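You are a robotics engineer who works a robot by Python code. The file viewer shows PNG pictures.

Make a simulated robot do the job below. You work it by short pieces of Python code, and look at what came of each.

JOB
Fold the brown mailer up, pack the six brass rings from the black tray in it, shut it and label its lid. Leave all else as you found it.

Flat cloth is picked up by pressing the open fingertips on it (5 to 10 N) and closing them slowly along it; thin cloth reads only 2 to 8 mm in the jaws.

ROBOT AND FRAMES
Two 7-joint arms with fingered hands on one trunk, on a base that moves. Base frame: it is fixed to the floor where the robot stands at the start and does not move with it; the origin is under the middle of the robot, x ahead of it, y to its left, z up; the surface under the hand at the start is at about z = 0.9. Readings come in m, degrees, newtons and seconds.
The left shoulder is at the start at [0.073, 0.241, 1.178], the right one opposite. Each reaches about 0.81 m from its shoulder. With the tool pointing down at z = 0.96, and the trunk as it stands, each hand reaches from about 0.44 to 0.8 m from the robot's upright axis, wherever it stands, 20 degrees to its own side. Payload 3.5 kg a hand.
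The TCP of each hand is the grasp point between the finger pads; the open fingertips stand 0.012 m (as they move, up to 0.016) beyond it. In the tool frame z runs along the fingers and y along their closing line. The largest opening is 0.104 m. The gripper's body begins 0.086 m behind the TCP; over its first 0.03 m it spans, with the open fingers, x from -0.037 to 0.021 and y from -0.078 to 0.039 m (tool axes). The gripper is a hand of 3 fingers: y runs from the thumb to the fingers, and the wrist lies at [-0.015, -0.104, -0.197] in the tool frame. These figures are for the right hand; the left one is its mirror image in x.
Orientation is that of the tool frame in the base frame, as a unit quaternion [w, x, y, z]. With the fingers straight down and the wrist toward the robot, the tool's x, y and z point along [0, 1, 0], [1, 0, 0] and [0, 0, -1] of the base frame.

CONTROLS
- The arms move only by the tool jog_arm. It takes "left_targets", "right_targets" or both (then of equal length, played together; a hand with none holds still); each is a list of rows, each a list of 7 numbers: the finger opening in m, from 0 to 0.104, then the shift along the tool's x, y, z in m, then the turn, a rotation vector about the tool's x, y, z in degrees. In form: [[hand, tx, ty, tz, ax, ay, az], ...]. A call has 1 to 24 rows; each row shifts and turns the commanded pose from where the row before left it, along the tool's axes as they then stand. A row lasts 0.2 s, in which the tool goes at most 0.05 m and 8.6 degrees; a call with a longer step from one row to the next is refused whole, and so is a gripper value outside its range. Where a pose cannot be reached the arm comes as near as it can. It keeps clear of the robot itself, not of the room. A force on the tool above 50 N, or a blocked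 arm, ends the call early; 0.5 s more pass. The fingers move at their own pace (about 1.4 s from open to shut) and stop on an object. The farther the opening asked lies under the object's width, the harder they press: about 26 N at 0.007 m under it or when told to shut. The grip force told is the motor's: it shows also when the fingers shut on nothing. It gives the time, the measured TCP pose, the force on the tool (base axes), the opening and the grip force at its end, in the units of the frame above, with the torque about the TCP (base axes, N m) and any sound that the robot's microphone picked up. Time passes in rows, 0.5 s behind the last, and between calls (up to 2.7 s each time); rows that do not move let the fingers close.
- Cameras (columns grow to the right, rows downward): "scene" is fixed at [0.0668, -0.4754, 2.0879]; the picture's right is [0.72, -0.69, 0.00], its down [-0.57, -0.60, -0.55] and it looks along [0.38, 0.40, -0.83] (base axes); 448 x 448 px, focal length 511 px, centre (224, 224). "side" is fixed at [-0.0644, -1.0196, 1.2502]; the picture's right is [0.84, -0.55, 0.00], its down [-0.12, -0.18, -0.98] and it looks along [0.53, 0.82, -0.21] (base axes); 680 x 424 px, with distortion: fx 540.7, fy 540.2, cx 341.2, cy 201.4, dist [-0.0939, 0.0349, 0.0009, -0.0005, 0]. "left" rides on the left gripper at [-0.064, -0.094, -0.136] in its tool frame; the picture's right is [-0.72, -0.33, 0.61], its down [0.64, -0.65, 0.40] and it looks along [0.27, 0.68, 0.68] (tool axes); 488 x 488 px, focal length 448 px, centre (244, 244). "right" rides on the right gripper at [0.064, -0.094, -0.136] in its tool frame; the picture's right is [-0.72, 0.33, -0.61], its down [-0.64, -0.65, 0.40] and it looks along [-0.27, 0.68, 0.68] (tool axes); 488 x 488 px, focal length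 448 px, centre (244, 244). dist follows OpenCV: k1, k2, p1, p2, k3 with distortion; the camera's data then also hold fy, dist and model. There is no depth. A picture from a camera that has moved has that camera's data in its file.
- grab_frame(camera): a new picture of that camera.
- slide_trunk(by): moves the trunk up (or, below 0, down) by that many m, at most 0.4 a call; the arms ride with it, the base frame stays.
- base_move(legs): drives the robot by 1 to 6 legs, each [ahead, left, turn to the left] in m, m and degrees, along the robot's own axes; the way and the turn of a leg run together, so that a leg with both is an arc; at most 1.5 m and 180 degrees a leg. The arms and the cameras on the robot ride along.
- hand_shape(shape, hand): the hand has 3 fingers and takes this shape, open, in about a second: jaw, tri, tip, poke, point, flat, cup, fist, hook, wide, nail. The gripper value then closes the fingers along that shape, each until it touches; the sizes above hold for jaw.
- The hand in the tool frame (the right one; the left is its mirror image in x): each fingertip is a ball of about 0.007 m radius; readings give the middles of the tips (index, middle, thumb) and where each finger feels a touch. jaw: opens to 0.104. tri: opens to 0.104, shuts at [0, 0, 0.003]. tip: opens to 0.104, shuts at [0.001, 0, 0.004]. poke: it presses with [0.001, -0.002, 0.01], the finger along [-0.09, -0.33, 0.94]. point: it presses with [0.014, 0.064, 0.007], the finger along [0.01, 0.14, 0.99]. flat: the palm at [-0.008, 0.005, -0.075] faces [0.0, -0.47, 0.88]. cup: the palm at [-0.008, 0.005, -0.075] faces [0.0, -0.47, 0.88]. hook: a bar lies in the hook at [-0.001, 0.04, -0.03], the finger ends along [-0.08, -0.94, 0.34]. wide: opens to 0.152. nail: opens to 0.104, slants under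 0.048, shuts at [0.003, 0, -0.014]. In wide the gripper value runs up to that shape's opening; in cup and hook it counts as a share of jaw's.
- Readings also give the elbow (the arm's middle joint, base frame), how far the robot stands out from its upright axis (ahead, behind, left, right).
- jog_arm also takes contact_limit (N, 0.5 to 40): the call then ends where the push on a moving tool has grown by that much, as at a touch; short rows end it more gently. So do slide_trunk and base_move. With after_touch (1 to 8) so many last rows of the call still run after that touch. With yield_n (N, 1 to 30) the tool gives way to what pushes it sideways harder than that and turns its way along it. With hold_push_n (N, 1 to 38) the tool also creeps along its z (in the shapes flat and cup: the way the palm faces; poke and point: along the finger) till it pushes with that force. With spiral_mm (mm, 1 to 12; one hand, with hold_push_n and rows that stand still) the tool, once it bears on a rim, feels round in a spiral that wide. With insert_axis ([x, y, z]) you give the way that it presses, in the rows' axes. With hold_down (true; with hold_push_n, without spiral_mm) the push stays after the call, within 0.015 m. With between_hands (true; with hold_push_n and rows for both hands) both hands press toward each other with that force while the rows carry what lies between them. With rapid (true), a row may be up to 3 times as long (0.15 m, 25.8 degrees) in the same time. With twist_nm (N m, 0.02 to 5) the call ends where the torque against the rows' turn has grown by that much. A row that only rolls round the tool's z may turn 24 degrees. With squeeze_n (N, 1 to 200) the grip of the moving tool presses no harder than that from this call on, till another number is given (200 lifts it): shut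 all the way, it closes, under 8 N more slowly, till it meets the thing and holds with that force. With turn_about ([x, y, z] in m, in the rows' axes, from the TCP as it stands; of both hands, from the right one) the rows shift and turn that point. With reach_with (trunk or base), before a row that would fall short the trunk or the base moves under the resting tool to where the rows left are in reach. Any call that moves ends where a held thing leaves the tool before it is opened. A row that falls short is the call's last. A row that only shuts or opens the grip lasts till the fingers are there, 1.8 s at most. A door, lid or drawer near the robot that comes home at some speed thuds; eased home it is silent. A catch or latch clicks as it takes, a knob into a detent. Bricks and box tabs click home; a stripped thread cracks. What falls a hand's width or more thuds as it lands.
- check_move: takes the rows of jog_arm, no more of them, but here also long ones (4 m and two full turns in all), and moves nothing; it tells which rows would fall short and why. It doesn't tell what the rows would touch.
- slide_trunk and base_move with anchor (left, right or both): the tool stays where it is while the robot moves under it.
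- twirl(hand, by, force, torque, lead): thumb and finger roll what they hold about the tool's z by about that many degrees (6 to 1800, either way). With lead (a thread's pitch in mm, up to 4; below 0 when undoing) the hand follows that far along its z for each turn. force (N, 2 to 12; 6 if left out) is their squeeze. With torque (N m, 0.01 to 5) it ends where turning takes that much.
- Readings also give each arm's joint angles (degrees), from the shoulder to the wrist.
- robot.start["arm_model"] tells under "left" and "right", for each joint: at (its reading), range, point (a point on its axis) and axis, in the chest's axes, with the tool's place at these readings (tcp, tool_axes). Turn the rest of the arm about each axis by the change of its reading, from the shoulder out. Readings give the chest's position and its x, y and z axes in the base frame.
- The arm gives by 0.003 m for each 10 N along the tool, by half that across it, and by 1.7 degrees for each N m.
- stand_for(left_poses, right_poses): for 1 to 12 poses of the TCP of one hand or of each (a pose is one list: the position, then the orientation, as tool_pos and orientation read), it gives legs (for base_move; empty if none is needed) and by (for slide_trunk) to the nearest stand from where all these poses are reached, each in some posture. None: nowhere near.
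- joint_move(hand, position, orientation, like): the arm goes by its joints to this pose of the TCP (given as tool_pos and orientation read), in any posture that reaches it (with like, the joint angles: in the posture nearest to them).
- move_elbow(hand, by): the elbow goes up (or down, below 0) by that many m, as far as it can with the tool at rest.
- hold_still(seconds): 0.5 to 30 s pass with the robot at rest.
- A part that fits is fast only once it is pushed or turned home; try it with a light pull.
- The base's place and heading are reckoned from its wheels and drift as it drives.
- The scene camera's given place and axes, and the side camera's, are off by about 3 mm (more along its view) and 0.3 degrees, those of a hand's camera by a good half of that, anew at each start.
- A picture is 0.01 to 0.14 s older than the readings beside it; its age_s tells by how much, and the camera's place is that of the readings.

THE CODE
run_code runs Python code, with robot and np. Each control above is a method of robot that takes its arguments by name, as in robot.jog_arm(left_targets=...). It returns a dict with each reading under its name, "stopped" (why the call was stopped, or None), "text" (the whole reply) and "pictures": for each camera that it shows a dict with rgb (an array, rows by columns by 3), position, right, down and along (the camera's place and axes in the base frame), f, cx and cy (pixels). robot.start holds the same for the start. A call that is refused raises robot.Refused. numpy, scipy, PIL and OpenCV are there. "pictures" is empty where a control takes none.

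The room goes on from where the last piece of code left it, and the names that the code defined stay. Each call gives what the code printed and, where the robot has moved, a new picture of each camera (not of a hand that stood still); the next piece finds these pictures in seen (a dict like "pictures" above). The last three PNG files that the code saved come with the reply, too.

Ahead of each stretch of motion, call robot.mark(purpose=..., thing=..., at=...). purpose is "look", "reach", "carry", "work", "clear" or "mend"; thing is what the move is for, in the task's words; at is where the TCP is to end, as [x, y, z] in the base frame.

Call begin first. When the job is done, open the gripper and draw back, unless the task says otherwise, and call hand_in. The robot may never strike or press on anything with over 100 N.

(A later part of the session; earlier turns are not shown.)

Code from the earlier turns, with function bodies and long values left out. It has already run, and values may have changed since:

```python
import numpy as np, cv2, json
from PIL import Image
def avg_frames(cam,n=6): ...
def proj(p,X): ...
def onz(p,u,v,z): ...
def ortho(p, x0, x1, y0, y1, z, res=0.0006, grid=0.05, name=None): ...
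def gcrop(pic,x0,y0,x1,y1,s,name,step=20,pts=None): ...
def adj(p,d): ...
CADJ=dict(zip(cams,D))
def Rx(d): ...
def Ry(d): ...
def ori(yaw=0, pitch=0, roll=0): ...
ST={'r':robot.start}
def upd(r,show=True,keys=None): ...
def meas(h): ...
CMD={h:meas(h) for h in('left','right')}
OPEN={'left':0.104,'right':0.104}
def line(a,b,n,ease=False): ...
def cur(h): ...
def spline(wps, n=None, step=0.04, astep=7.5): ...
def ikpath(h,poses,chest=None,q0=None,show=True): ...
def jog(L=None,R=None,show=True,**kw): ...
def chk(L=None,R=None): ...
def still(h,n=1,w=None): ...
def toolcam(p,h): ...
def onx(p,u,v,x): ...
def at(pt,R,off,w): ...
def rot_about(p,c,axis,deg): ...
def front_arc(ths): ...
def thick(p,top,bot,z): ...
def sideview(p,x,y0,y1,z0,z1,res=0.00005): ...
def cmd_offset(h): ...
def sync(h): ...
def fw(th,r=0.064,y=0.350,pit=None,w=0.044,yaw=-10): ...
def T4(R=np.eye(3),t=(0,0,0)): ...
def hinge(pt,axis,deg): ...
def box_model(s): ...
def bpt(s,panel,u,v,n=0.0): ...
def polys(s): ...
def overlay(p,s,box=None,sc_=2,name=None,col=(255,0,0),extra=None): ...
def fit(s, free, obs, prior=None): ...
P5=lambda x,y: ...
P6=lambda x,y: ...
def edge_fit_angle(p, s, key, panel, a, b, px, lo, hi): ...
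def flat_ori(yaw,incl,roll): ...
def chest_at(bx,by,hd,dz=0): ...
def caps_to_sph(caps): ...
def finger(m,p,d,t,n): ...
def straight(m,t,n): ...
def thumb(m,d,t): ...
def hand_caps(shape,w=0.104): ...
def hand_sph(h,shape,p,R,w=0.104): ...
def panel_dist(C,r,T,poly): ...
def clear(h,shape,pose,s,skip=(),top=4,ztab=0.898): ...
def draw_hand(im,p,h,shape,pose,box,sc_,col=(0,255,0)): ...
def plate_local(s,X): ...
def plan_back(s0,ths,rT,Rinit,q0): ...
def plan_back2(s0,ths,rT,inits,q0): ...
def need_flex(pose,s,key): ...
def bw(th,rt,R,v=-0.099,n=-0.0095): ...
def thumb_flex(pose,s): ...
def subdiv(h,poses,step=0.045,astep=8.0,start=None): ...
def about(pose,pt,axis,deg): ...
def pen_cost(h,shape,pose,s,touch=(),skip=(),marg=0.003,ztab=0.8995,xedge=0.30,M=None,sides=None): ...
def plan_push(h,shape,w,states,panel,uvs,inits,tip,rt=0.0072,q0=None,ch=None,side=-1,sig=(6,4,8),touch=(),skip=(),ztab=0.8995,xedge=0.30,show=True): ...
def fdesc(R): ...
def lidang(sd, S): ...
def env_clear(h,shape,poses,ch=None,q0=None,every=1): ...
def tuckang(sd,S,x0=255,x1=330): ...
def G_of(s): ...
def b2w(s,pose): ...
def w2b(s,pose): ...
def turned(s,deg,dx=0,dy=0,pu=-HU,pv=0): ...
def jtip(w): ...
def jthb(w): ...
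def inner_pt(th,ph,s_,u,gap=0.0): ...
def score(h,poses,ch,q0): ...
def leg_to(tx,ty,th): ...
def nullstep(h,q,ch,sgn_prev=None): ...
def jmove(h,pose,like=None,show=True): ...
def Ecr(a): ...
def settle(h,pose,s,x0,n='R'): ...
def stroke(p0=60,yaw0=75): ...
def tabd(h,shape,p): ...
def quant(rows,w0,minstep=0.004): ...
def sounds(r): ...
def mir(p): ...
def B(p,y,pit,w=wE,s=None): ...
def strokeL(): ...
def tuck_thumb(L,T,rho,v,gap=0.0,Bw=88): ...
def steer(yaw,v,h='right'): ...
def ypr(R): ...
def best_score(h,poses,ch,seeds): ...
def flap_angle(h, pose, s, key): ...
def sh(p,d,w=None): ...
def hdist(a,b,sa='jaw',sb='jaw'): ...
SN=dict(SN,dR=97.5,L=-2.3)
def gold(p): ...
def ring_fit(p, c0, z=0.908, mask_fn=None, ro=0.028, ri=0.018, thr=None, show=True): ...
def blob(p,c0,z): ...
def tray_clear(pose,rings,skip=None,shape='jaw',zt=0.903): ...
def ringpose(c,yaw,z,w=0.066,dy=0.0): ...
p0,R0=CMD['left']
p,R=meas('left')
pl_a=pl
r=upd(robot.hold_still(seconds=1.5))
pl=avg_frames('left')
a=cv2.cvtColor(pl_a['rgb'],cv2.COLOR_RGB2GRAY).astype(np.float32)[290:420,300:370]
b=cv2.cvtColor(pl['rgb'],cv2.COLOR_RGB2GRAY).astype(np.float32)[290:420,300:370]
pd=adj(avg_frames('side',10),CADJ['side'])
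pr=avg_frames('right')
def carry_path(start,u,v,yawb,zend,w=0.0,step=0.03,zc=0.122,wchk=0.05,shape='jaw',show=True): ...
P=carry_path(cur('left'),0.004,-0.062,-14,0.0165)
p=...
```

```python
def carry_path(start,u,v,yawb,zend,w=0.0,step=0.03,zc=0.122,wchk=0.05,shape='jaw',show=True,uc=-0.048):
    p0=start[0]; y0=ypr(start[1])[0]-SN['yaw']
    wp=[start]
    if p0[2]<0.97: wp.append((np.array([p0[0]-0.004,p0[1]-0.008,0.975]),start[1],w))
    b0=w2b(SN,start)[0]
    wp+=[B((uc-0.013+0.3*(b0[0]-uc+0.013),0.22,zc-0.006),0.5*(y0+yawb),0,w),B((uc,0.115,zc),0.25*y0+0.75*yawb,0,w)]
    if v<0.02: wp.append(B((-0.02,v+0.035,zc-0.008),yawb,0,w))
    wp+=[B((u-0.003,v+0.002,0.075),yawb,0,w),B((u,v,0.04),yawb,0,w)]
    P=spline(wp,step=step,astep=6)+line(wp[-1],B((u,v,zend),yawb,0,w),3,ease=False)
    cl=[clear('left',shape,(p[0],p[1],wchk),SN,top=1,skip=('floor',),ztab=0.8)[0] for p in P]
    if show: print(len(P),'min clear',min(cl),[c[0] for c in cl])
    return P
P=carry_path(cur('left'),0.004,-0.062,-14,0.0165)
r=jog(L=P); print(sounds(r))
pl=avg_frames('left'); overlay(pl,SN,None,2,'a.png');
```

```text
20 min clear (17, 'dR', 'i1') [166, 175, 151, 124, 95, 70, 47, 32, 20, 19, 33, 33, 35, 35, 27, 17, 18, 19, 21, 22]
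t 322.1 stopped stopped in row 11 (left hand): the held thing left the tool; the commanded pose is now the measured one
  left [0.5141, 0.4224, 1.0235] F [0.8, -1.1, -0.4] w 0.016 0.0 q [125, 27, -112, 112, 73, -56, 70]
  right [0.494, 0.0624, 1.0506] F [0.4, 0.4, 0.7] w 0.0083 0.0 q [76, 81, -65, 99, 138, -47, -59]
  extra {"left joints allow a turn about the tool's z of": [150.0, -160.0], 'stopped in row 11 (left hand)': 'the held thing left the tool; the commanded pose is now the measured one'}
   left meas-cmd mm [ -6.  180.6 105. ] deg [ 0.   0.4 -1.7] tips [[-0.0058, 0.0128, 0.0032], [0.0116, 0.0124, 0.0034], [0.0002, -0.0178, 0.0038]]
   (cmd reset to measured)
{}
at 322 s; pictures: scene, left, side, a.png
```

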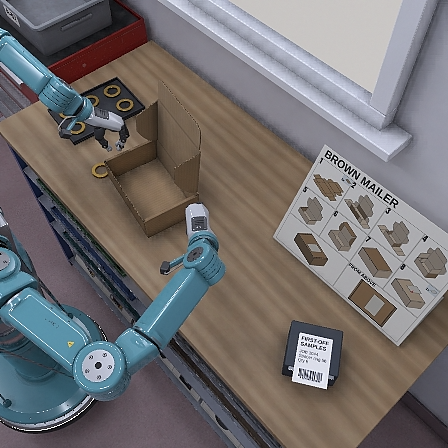

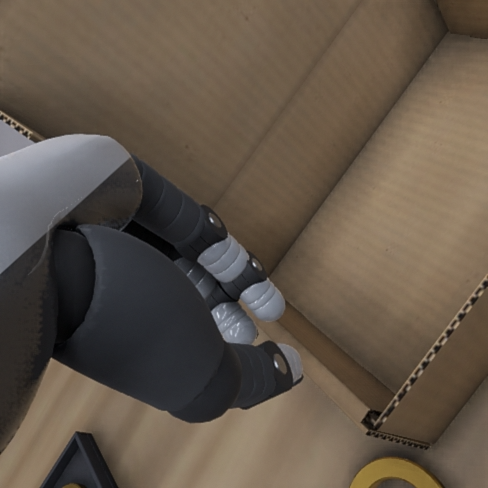

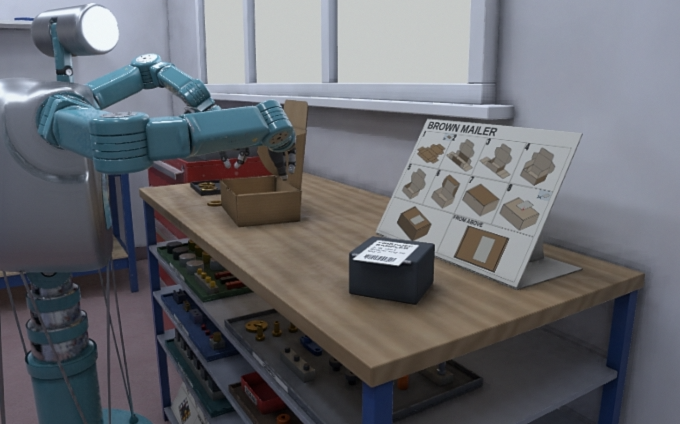

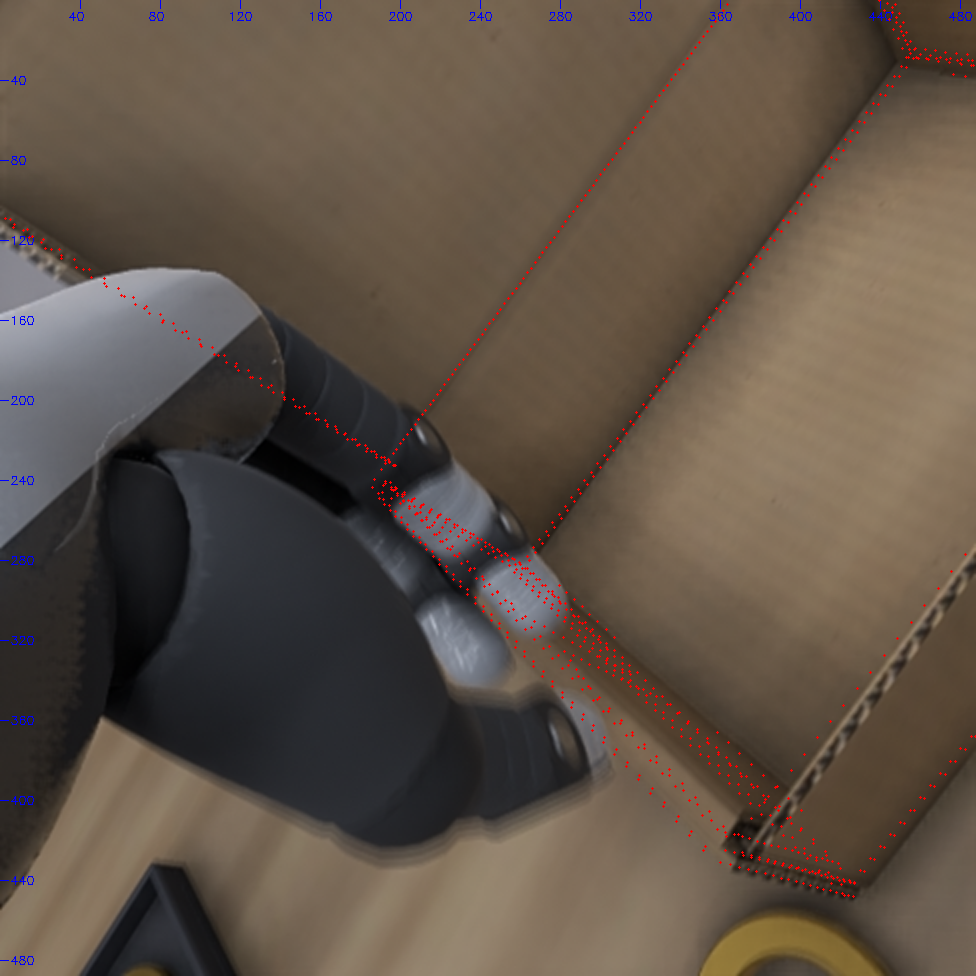

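```python
pl=avg_frames('left'); ps=adj(avg_frames('scene'),CADJ['scene']); pd=adj(avg_frames('side'),CADJ['side']); pr=avg_frames('right')
c0=onz(ps,101.5,171,0.906); print(c0, blob(ps,c0[:2],0.9055))
c=ring_fit(pl,c0[:2]+[0.004,-0.003],z=0.9055)
print('box frame',w2b(SN,(np.r_[c0[:2],0.9],np.eye(3),0))[0])
overlay(ps,SN,(80,70,230,250),6,'a.png'); ortho(pl,0.40,0.56,0.38,0.56,0.9055,res=0.0002,grid=0.02,name='b.png'); overlay(pr,SN,None,2,'c.png')
print(meas('left')[0],ypr(meas('left')[1]),OPEN['left'])
```

```text
[0.4747 0.4727 0.906 ] [0.4755 0.4771]
box frame [-0.0952  0.1514 -0.002 ]
[0.5141 0.4224 1.0235] [-29.5  -0.4  -0.2] 0.0
at 322 s; pictures: a.png, b.png, c.png
```

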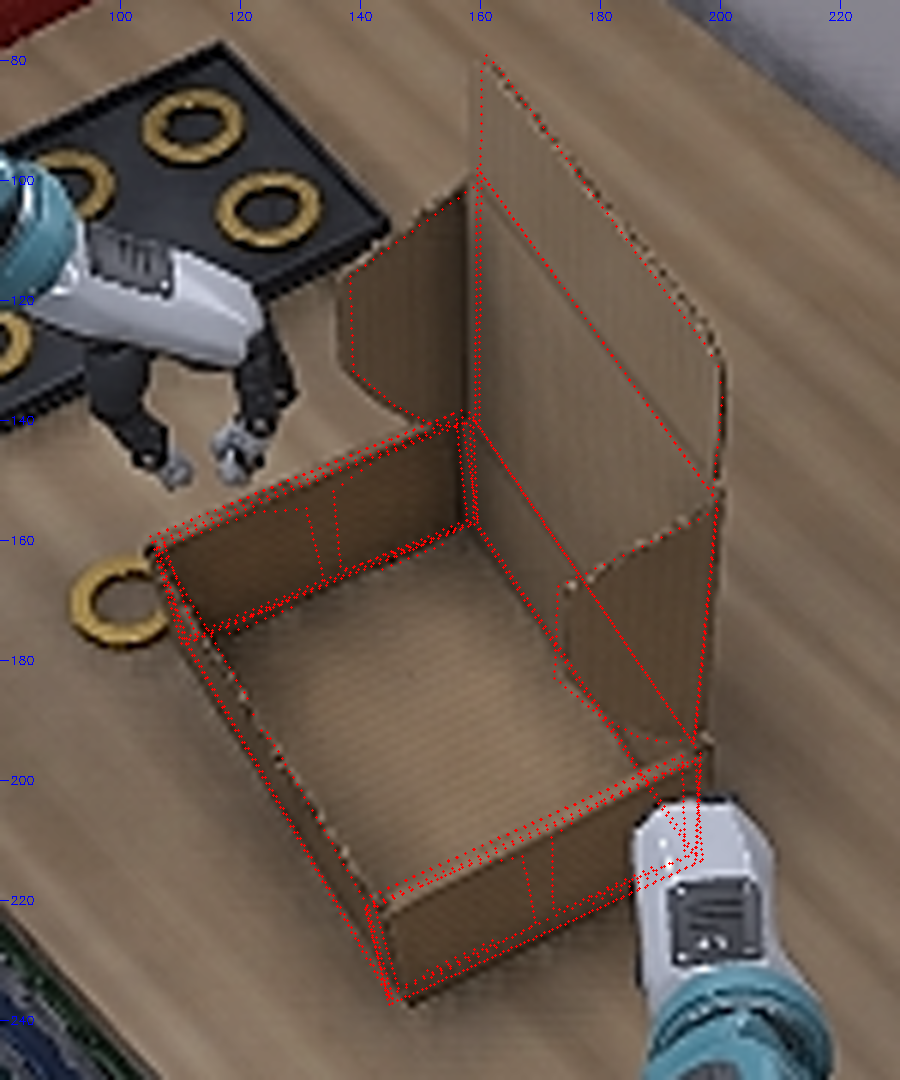

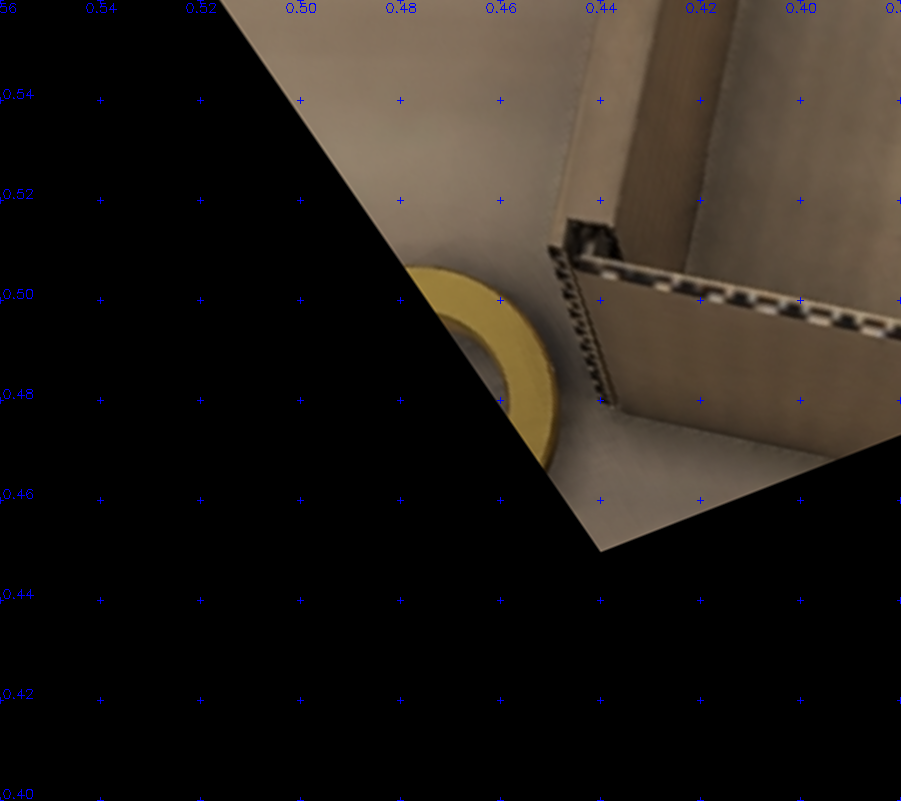

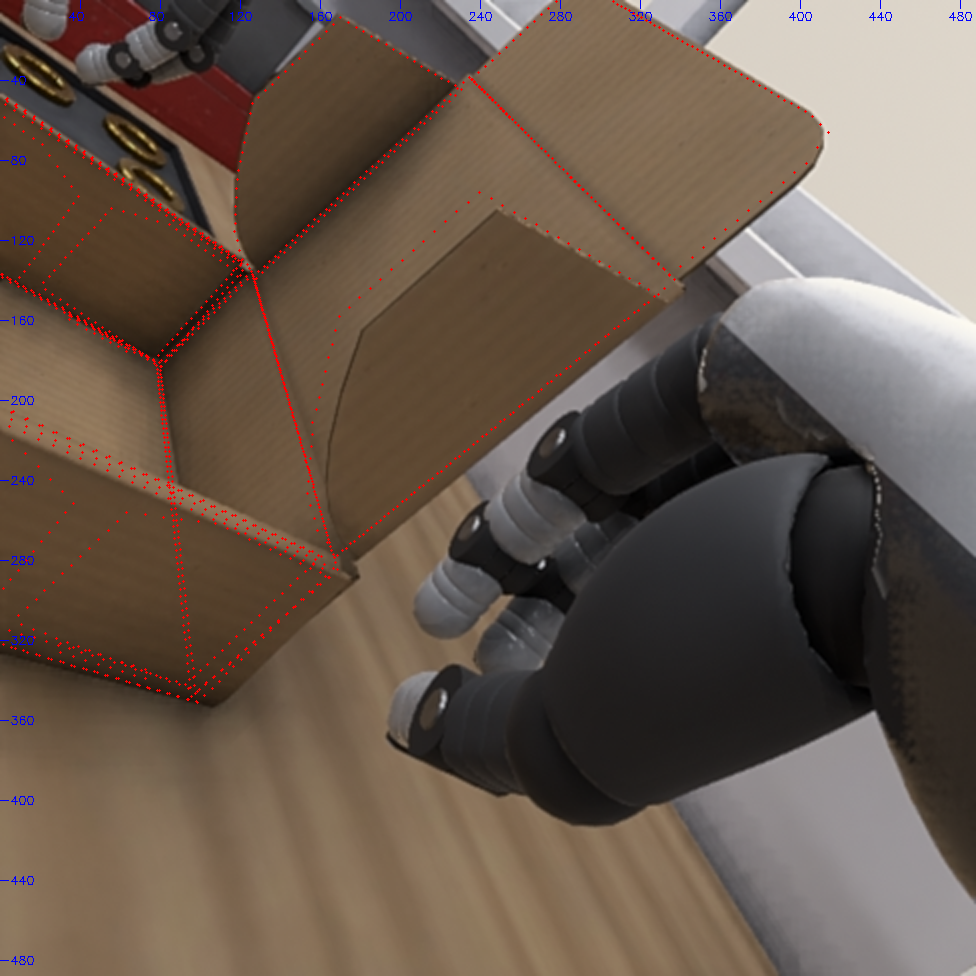

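```python
SN=dict(SN,x=0.532,y=0.3005,yaw=-12.8); S0=dict(SN,x=0,y=0,z=0,yaw=0)
sync('left'); print(CMD['left'][0]-meas('left')[0])
cF=np.array([0.479,0.477]); yw=-28; dv=np.array([np.cos(np.radians(yw)),np.sin(np.radians(yw))])
pp=cF-0.023*dv
h1=(np.r_[pp,0.965],ori(yw,0),0.0)
LL=spline([cur('left'),(np.r_[pp+[0.012,-0.012],1.012],ori(yw,0),0.0),h1],step=0.03)
print([clear('left','jaw',(p[0],p[1],0.02),SN,top=1)[0] for p in LL], clear('left','jaw',(h1[0],h1[1],0.104),SN,top=2))
print(clear('left','nail',(np.r_[pp,0.893],h1[1],0.02),SN,top=3))
c=chk(L=LL+line(h1,(np.r_[pp,0.89],h1[1],0.0),2))
robot.mark(purpose='mend',thing='brass ring (fallen on the bench)',at=[float(pp[0]),float(pp[1]),0.893])
r=jog(L=LL)
r=upd(robot.hand_shape(shape='nail',hand='left')); OPEN['left']=0.104; print(r['left_fingertips'])
```

```text
[-0.0012  0.0004 -0.0007]
[(28, 'oL', 'i3'), (29, 'oL', 'i3'), (27, 'oL', 'i3'), (21, 'oL', 'i2')] [(12, 'oL', 'i2'), (13, 'sL', 'i2')]
[(1, 'table', 'th3'), (16, 'oL', 'i1'), (19, 'eFL', 'i1')]
every row is in reach
t 323.7 stopped None
  left [0.4621, 0.4866, 0.9665] F [0.3, -0.4, 0.4] w 0.0 10.1 q [122, 40, -117, 132, 56, -58, 82]
  right [0.4942, 0.0618, 1.0505] F [1.1, 0.5, 0.0] w 0.0083 0.0 q [76, 81, -64, 99, 138, -47, -58]
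  extra {"left joints allow a turn about the tool's z of": [30.0, -110.0]}
   left meas-cmd mm [ 3.4 -1.2  1.5] deg [ 0.1  0.1 -0.2] tips [[-0.006, 0.0037, 0.0033], [0.0116, 0.0008, 0.0032], [0.0005, -0.0054, 0.0021]]
t 324.6 stopped None
  left [0.462, 0.4865, 0.9669] F [-0.3, 0.2, 0.8] w 0.094 0.0 q [122, 40, -117, 132, 57, -58, 82]
  right [0.4941, 0.0617, 1.0504] F [0.7, -0.6, -0.7] w 0.0083 0.1 q [76, 81, -64, 99, 138, -47, -58]
[[-0.001, 0.0537, 0.004], [0.0086, -0.0057, -0.0443], [0.0003, -0.0568, 0.0018]]
at 325 s; pictures: scene, left, side
```

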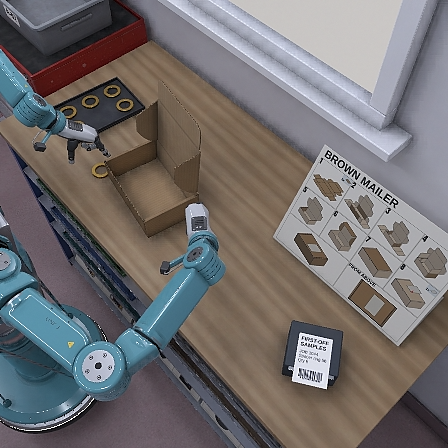

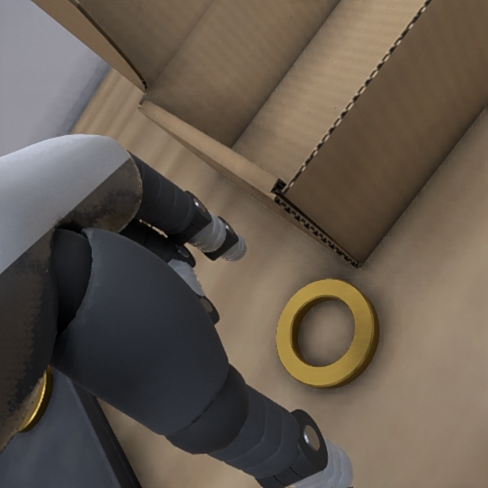

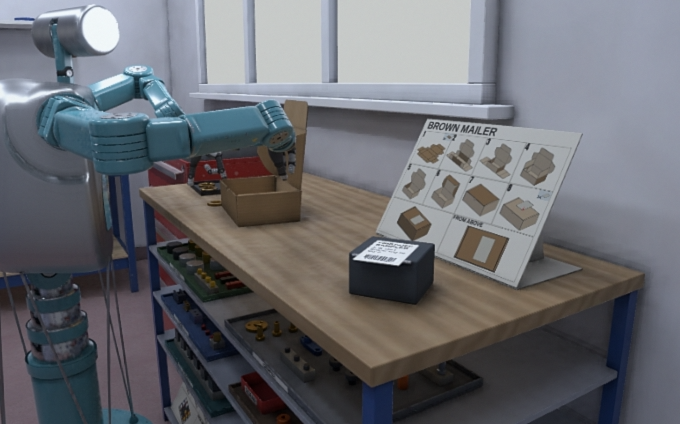

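```python
pl=avg_frames('left')
for z in(0.904,0.906,0.908): c=ring_fit(pl,cF,z=z)
cF=ring_fit(pl,cF,z=0.906)
pp=cF-0.023*dv; R=ori(yw,0)
h2=(np.r_[pp,0.92]-R@[-0.001,0,0]-[0.002,-0.001,0],R,0.022)
LL=[(p,R_,0.022) for p,R_,w in line(cur('left'),h2,5)]
r=jog(L=LL+[LL[-1]],squeeze_n=8)
pl=avg_frames('left'); c=ring_fit(pl,cF,z=0.906)
p,Rm=meas('left'); T=p+np.array(r['left_fingertips'])@Rm.T; print(T)
gcrop(pl,150,180,450,480,3,'a.png',40,pts=proj(pl,T));
```

```text
[0.4802 0.4743] rmid 0.0232 n 70 width 0.0100
[0.4789 0.4743] rmid 0.0230 n 70 width 0.0098
[0.4776 0.4742] rmid 0.0228 n 72 width 0.0096
[0.4789 0.4743] rmid 0.0230 n 70 width 0.0098
t 328.9 stopped None
  left [0.4586, 0.4877, 0.9206] F [-0.4, 0.8, 0.2] w 0.0281 4.2 q [115, 39, -120, 131, 46, -58, 87]
  right [0.4941, 0.0617, 1.0505] F [-0.6, -0.3, 0.2] w 0.0083 0.1 q [76, 81, -64, 99, 138, -47, -58]
  extra {"left joints allow a turn about the tool's z of": [40.0, -100.0]}
   left meas-cmd mm [1.5 0.8 0.6] deg [ 0.2  0.1 -0.2] tips [[-0.0014, 0.0192, -0.0135], [0.0091, -0.0041, -0.0469], [-0.0019, -0.0227, -0.0147]]
[0.4788 0.4735] rmid 0.0231 n 42 width 0.0099
[[0.4749 0.4773 0.934 ]
 [0.4594 0.4975 0.9675]
 [0.4377 0.4967 0.9354]]
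at 329 s; pictures: scene, left, side, a.png
```

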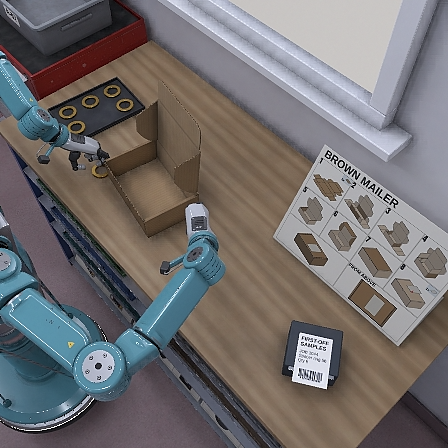

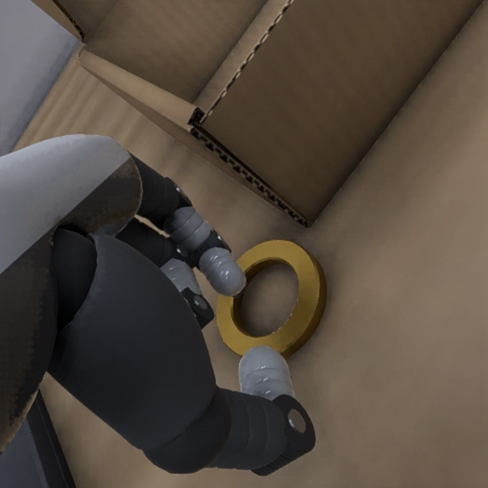

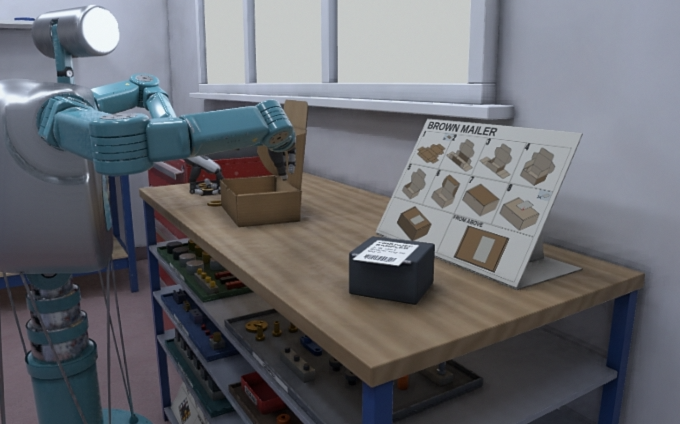

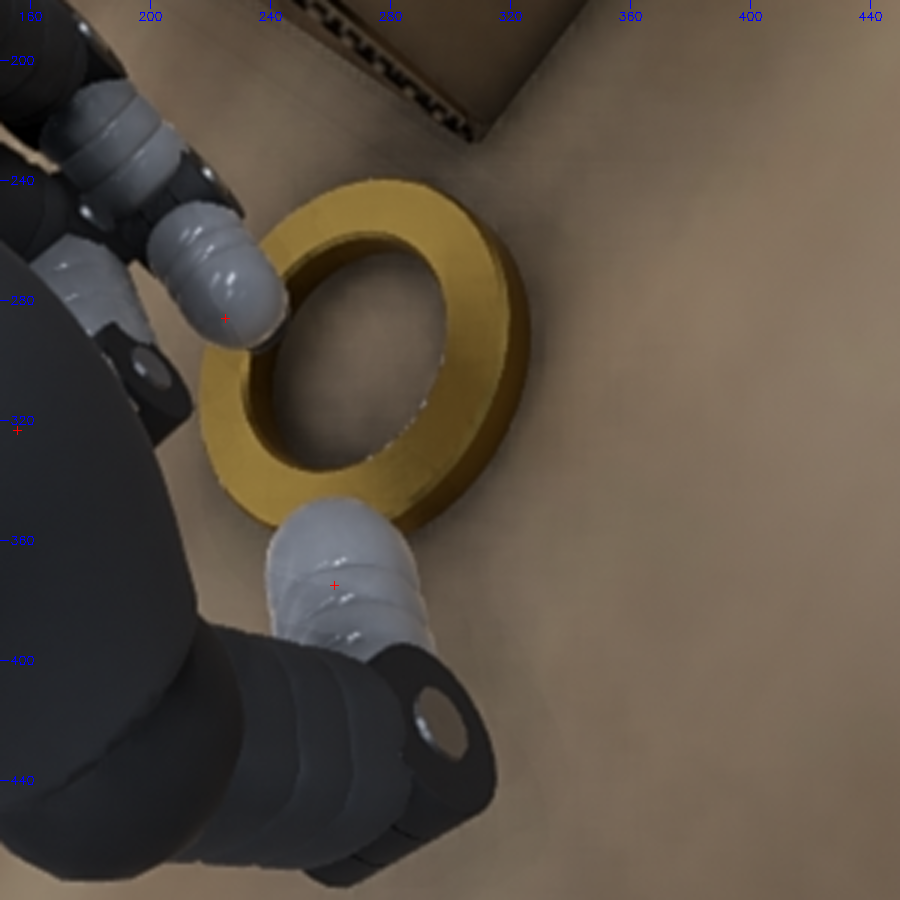

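```python
err=meas('left')[0]-CMD['left'][0]
g=(np.array([0.4609,0.4855,0.8965])-err*[1,1,0.5],R,0.022)
r=jog(L=line(cur('left'),g,3))
r=jog(L=still('left',3),hold_push_n=3); print(r.get('left_touch'))
pl=avg_frames('left'); a=gcrop(pl,130,170,370,440,3,None,40)
Image.fromarray(a).save('a.png')
```

```text
t 329.9 stopped None
  left [0.4608, 0.4854, 0.8976] F [-0.1, -0.3, -0.9] w 0.0212 0.0 q [111, 38, -121, 130, 42, -58, 88]
  right [0.4942, 0.0617, 1.0503] F [0.1, 0.2, -0.2] w 0.0083 0.0 q [76, 81, -64, 99, 138, -47, -58]
  extra {"left joints allow a turn about the tool's z of": [40.0, -110.0]}
   left meas-cmd mm [1.4 0.7 1.4] deg [ 0.2  0.1 -0.2] tips [[-0.0035, 0.0178, -0.0127], [0.0091, -0.0041, -0.0469], [-0.002, -0.0193, -0.0147]]
t 330.8 stopped None
  left [0.4596, 0.486, 0.8955] F [-0.8, -0.3, 0.9] w 0.0212 0.0 q [110, 38, -121, 130, 41, -58, 88]
  right [0.4938, 0.0618, 1.0506] F [-0.2, -0.2, 0.9] w 0.0083 0.1 q [76, 81, -64, 99, 138, -47, -58]
  extra {'left_mean force': [-0.3, -0.15, 0.59], 'left_touch': [[-0.0005, 0.0374, -0.0149], None, None], 'right_mean force': [0.46, 0.12, -0.17], "left joints allow a turn about the tool's z of": [40.0, -110.0]}
   left meas-cmd mm [ 0.2  1.3 -0.7] deg [ 0.   0.  -0.2] tips [[-0.0028, 0.0182, -0.0138], [0.0091, -0.0041, -0.0469], [-0.002, -0.0193, -0.0147]]
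   (cmd reset to measured)
[[-0.0005, 0.0374, -0.0149], None, None]
at 331 s; pictures: scene, left, side, a.png
```

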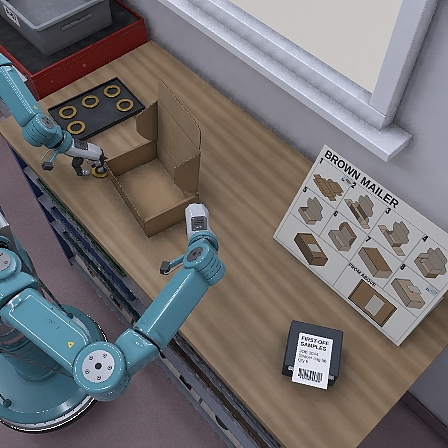

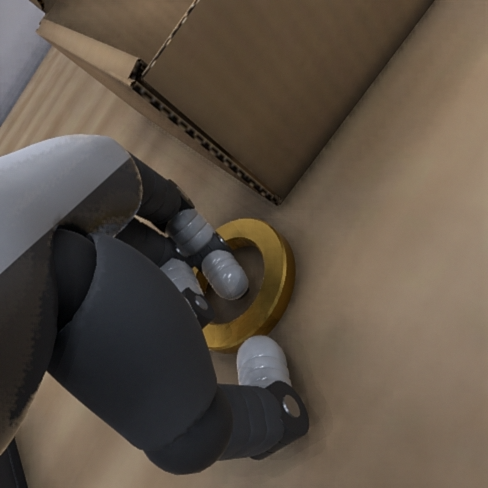

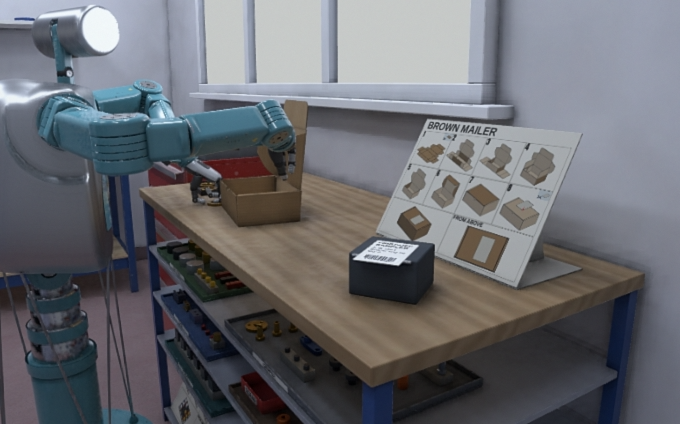

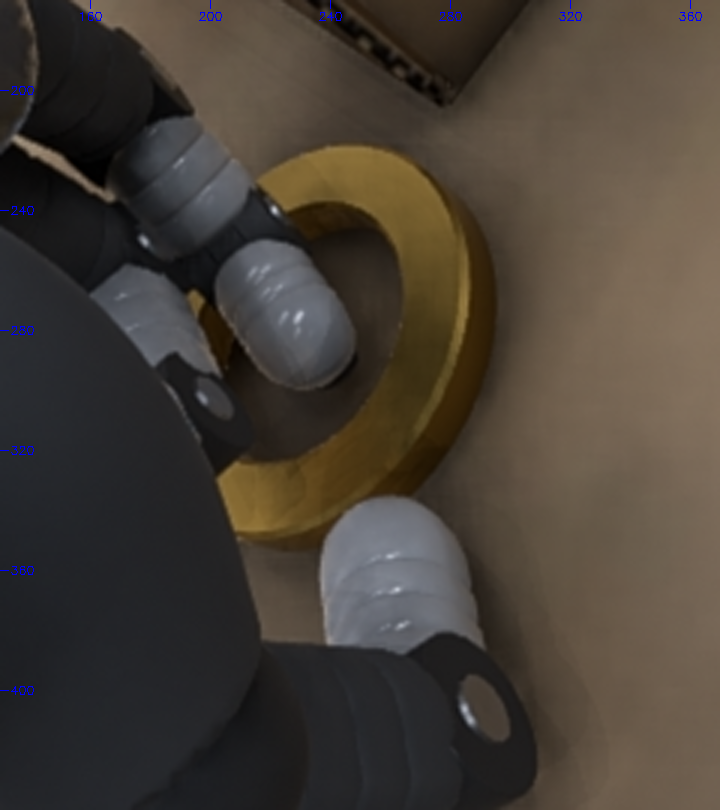

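```python
p,Rm=meas('left')
im=gcrop(pl,170,190,330,380,5,None,20)
a=np.radians(np.arange(0,360,4)); d=np.c_[np.cos(a),np.sin(a)]
for rr,z,col in((0.028,0.906,(255,0,0)),(0.018,0.906,(255,0,0)),(0.028,0.8995,(0,255,0)),(0.018,0.8995,(0,255,0))):
    for u,v in (proj(pl,np.c_[np.array([0.4788,0.4735])+rr*d,np.full(len(a),z)])-[170,190])*5: cv2.circle(im,(int(u),int(v)),1,col,-1)
T=p+np.array(ST['r']['left_fingertips'])@Rm.T
for u,v in (proj(pl,np.vstack([T,p+Rm@[-0.0005,0.0374,-0.0149]]))-[170,190])*5: cv2.drawMarker(im,(int(u),int(v)),(0,0,255),cv2.MARKER_CROSS,10,1)
Image.fromarray(im).save('a.png')
pd=adj(avg_frames('side',10),CADJ['side']); gcrop(pd,180,160,240,220,16,'b.png',10)
print(T,Rm.T@(np.array([0.4788,0.4735,0.906])-p))
```

```text
[[0.4743 0.4749 0.9093]
 [0.4603 0.496  0.9424]
 [0.4417 0.4934 0.9102]] [-0.0019  0.0228 -0.0105]
at 331 s; pictures: a.png, b.png
```

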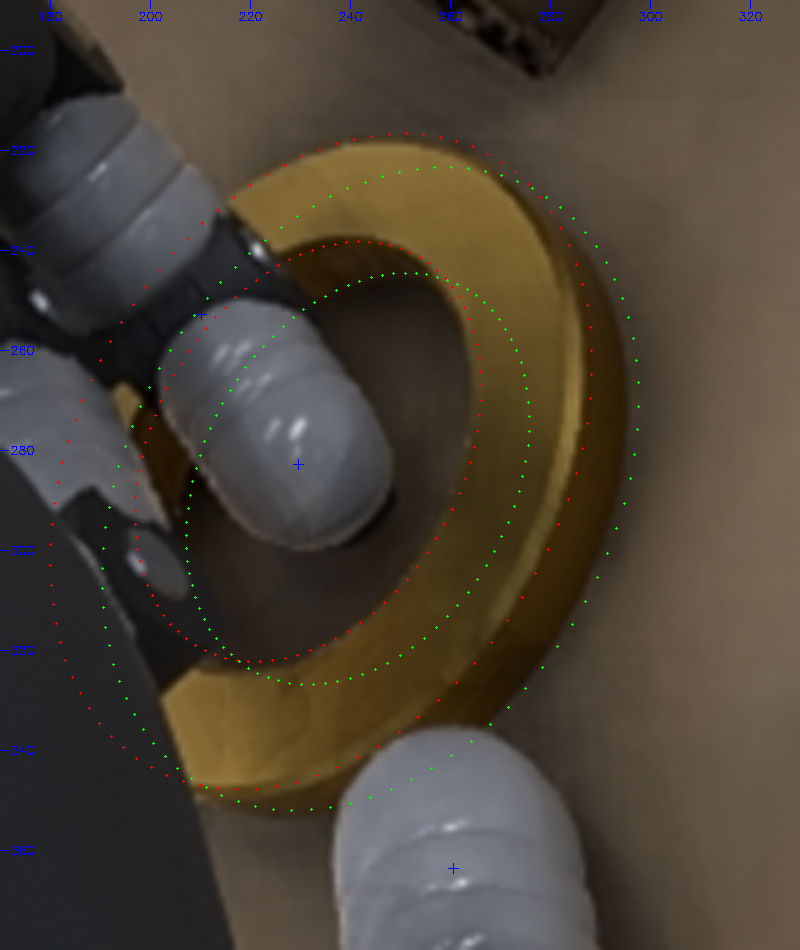

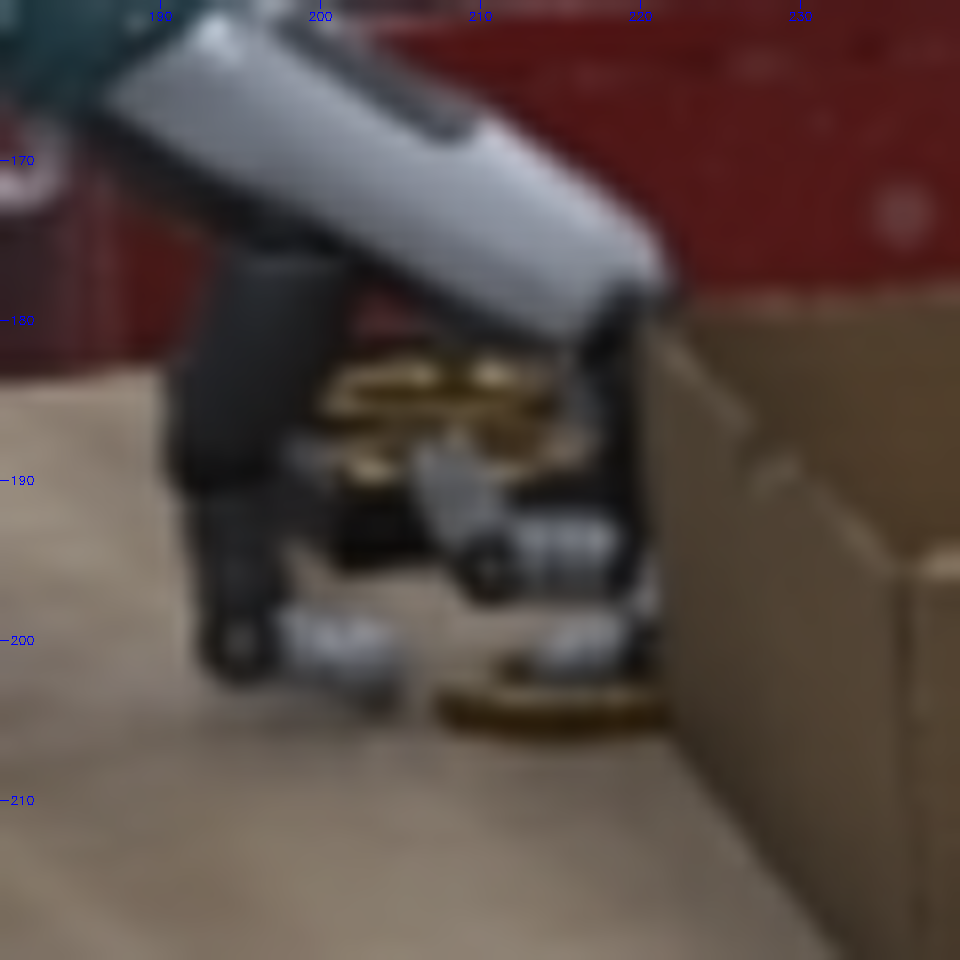

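```python
sync('left'); p0,R0=CMD['left']; print(p0-meas('left')[0])
g=(p0+R0@[0,-0.0033,0.0008],ori(yw,2.0),0.022)
r=jog(L=line(cur('left'),g,2)+[g]*3,hold_push_n=3); print(r.get('left_touch'))
```

```text
[ 0.0016  0.0003 -0.0013]
t 332.1 stopped None
  left [0.4575, 0.4862, 0.8929] F [1.1, 0.4, 2.2] w 0.0219 0.1 q [109, 39, -121, 131, 36, -60, 90]
  right [0.4939, 0.0618, 1.0504] F [-0.2, 0.6, -0.4] w 0.0083 0.1 q [76, 81, -64, 99, 138, -47, -58]
  extra {'left_mean force': [0.68, 0.23, 2.97], 'left_touch': [[-0.0058, 0.0137, -0.0051], None, [-0.0005, -0.0187, -0.0079]], 'right_mean force': [-0.03, 0.34, 0.19], "left joints allow a turn about the tool's z of": [40.0, -100.0]}
   left meas-cmd mm [-0.8 -1.6 -0.5] deg [ 0.3 -0.1  0. ] tips [[-0.0019, 0.0184, -0.0138], [0.0091, -0.0041, -0.0469], [-0.002, -0.0193, -0.0147]]
   (cmd reset to measured)
[[-0.0058, 0.0137, -0.0051], None, [-0.0005, -0.0187, -0.0079]]
at 332 s; pictures: scene, side
```

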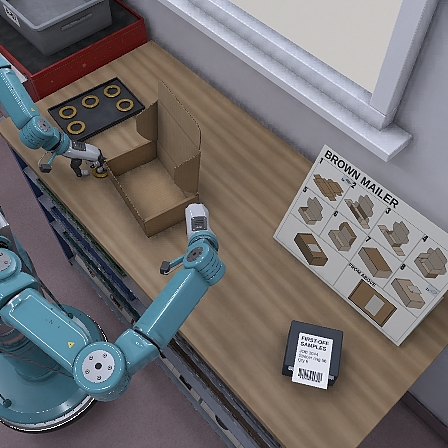

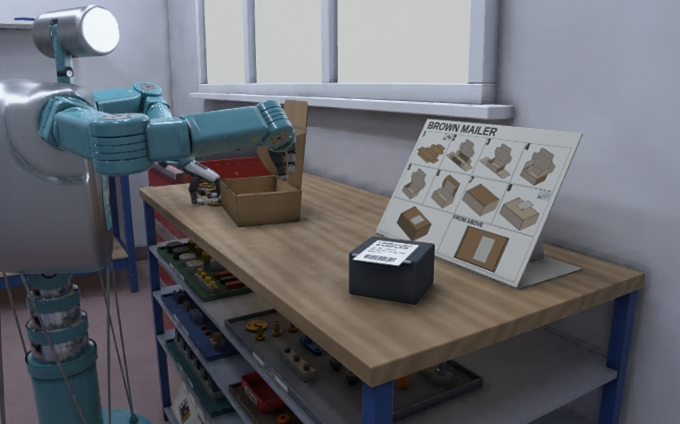

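```python
r=jog(L=still('left',1,w=0.0),hold_push_n=3,squeeze_n=8); print(r.get('left_touch'))
pl0=avg_frames('left')
sync('left'); p0,R0=CMD['left']; print(p0-meas('left')[0])
r=jog(L=[(p0+[0,0,dz],R0,0.0) for dz in(0.006,0.014,0.022,0.030)]); print(r.get('left_touch'))
pl=avg_frames('left'); Image.fromarray(np.hstack([gcrop(pl0,150,190,350,440,3,None,40),gcrop(pl,150,190,350,440,3,None,40)])).save('a.png')
pd=adj(avg_frames('side',10),CADJ['side']); gcrop(pd,180,160,240,220,16,'b.png',10);
```

```text
t 332.9 stopped None
  left [0.4577, 0.486, 0.8927] F [0.9, 1.1, 1.6] w 0.0115 0.1 q [109, 39, -121, 131, 36, -60, 90]
  right [0.494, 0.0616, 1.0504] F [-0.2, -0.3, -0.1] w 0.0083 0.1 q [76, 81, -64, 99, 138, -47, -58]
  extra {'left_touch': [[-0.0051, 0.0056, -0.0086], None, [-0.0026, -0.0146, -0.0077]], "left joints allow a turn about the tool's z of": [40.0, -100.0]}
   left meas-cmd mm [ 0.2 -0.2 -0.2] deg [-0.1  0.1 -0. ] tips [[-0.0032, 0.0109, -0.0138], [0.0091, -0.0041, -0.0469], [-0.0024, -0.0143, -0.0149]]
   (cmd reset to measured)
[[-0.0051, 0.0056, -0.0086], None, [-0.0026, -0.0146, -0.0077]]
[ 0.0011  0.0015 -0.0011]
t 334.2 stopped None
  left [0.4579, 0.4871, 0.9198] F [0.9, -1.0, 0.2] w 0.0055 0.0 q [113, 40, -119, 133, 42, -60, 88]
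  right [0.4941, 0.0617, 1.0504] F [0.3, -0.8, 0.8] w 0.0083 0.0 q [76, 81, -64, 99, 138, -47, -58]
  extra {"left joints allow a turn about the tool's z of": [40.0, -100.0]}
   left meas-cmd mm [-0.9 -0.4 -1.8] deg [ 0.   0.2 -0. ] tips [[-0.0032, 0.013, -0.0143], [0.0091, -0.0041, -0.0469], [-0.003, -0.0047, -0.0152]]
None
at 334 s; pictures: scene, left, side, a.png, b.png
```

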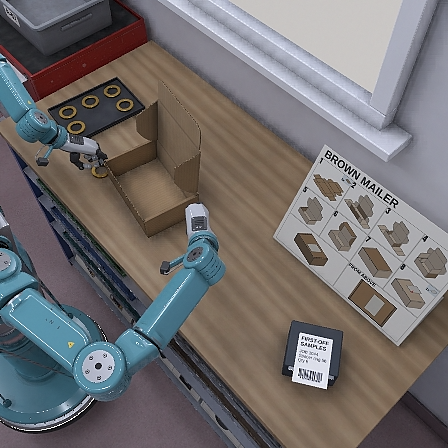

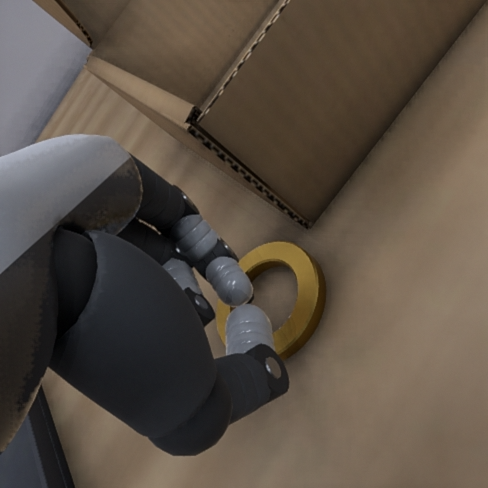

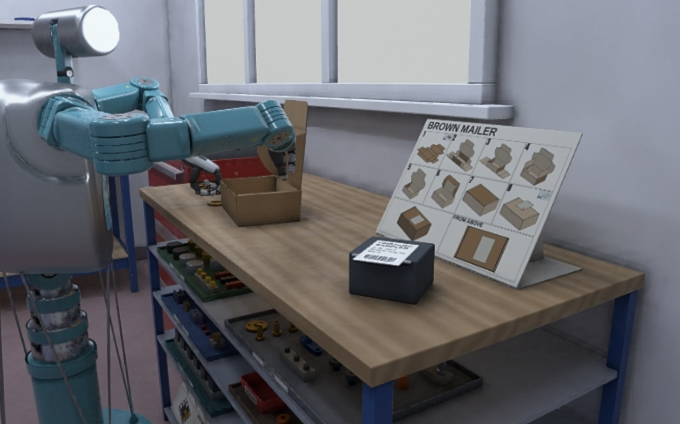

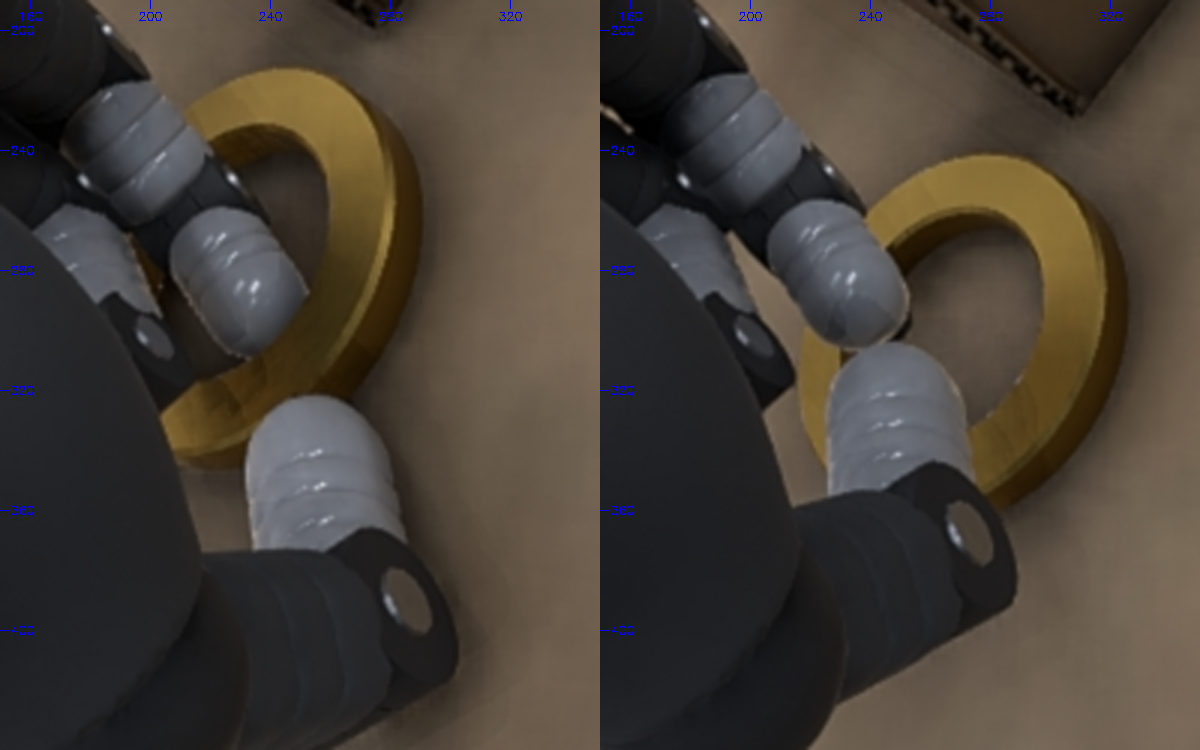

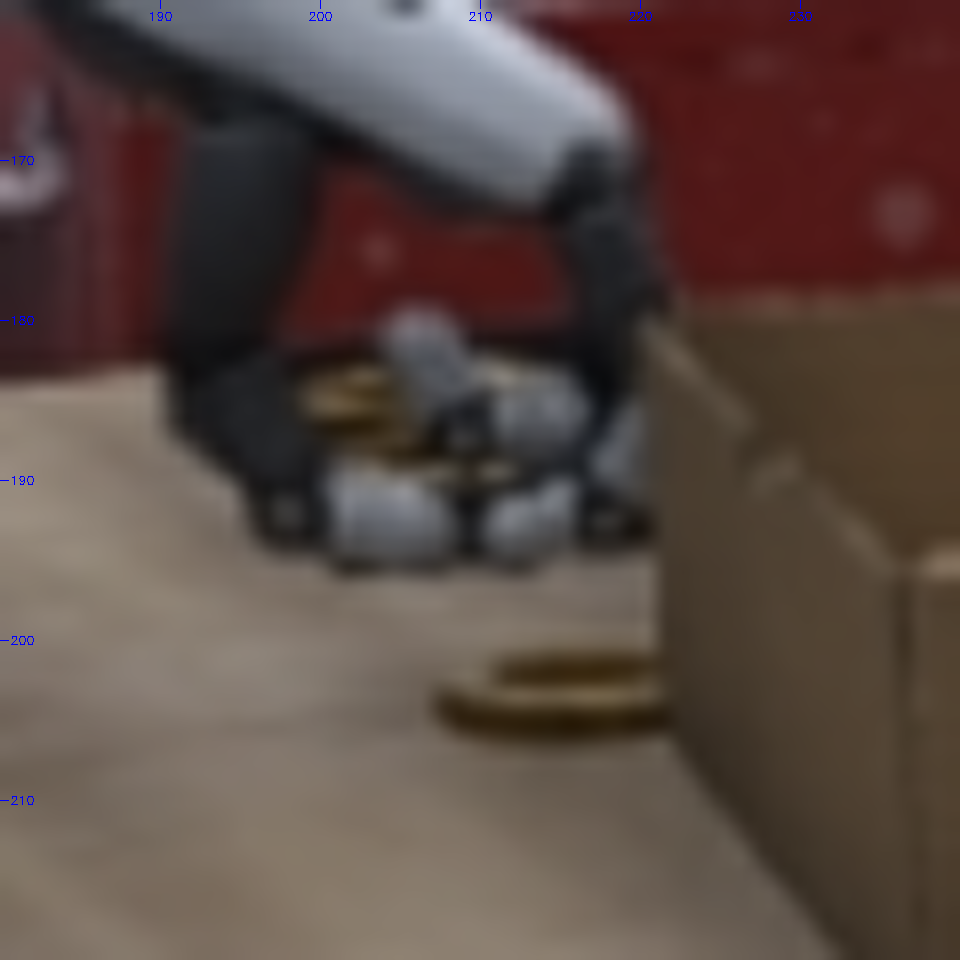

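```python
pl=avg_frames('left'); cF=ring_fit(pl,cF,z=0.906)
def nailpose(c,yaw,z,side,w=0.02,pit=None,dy=0.0):
    # side +1: index in the hole (ring on tool +y); side -1: thumb in the hole
    pit=2.0 if pit is None else pit
    R=ori(yaw,pit); d=np.array([np.cos(np.radians(yaw)),np.sin(np.radians(yaw))])
    pp=np.array(c[:2])-side*0.023*d+dy*d
    off=R@np.array([-0.0022,-0.0005,-0.014])
    return (np.r_[pp-off[:2],z],R,w)
g=nailpose(cF,yw,0.8935,1,w=0.02,dy=-0.002); print(g[0])
robot.mark(purpose='mend',thing='brass ring (fallen on the bench)',at=[float(x) for x in g[0]])
c0=cur('left'); LL=[(c0[0],c0[1],0.02)]+line((c0[0],c0[1],0.02),g,3)
r=jog(L=LL)
r=jog(L=still('left',3),hold_push_n=3); print(r.get('left_touch'))
```

```text
[0.4768 0.475 ] rmid 0.0234 n 28 width 0.0099
[0.4566 0.4883 0.8935]
t 335.7 stopped None
  left [0.4558, 0.4889, 0.8935] F [0.0, 0.2, 1.8] w 0.0205 0.1 q [108, 39, -121, 132, 36, -60, 90]
  right [0.494, 0.0617, 1.0503] F [0.6, -0.1, 0.6] w 0.0083 0.0 q [76, 81, -65, 99, 138, -47, -59]
  extra {'left_touch': [None, None, [-0.0022, -0.0182, -0.008]], "left joints allow a turn about the tool's z of": [40.0, -100.0]}
   left meas-cmd mm [-0.8  0.6  0. ] deg [0.4 0.1 0. ] tips [[-0.0015, 0.0177, -0.0145], [0.0091, -0.0041, -0.0469], [-0.0022, -0.019, -0.0154]]
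t 336.4 stopped None
  left [0.4557, 0.4888, 0.8934] F [0.2, -0.5, 4.0] w 0.0206 0.1 q [108, 39, -121, 132, 35, -60, 90]
  right [0.4939, 0.0617, 1.0506] F [0.1, 0.2, 0.6] w 0.0083 0.0 q [76, 81, -65, 99, 138, -47, -59]
  extra {'left_mean force': [-0.22, 0.07, 2.25], 'left_touch': [None, None, [-0.0006, -0.019, -0.008]], 'right_mean force': [0.26, -0.26, 0.17], "left joints allow a turn about the tool's z of": [40.0, -100.0]}
   left meas-cmd mm [-0.9  0.5 -0.1] deg [0.3 0.  0. ] tips [[-0.0015, 0.0177, -0.0145], [0.0091, -0.0041, -0.0469], [-0.0022, -0.019, -0.0154]]
   (cmd reset to measured)
[None, None, [-0.0006, -0.019, -0.008]]
at 336 s; pictures: scene, left, side
```

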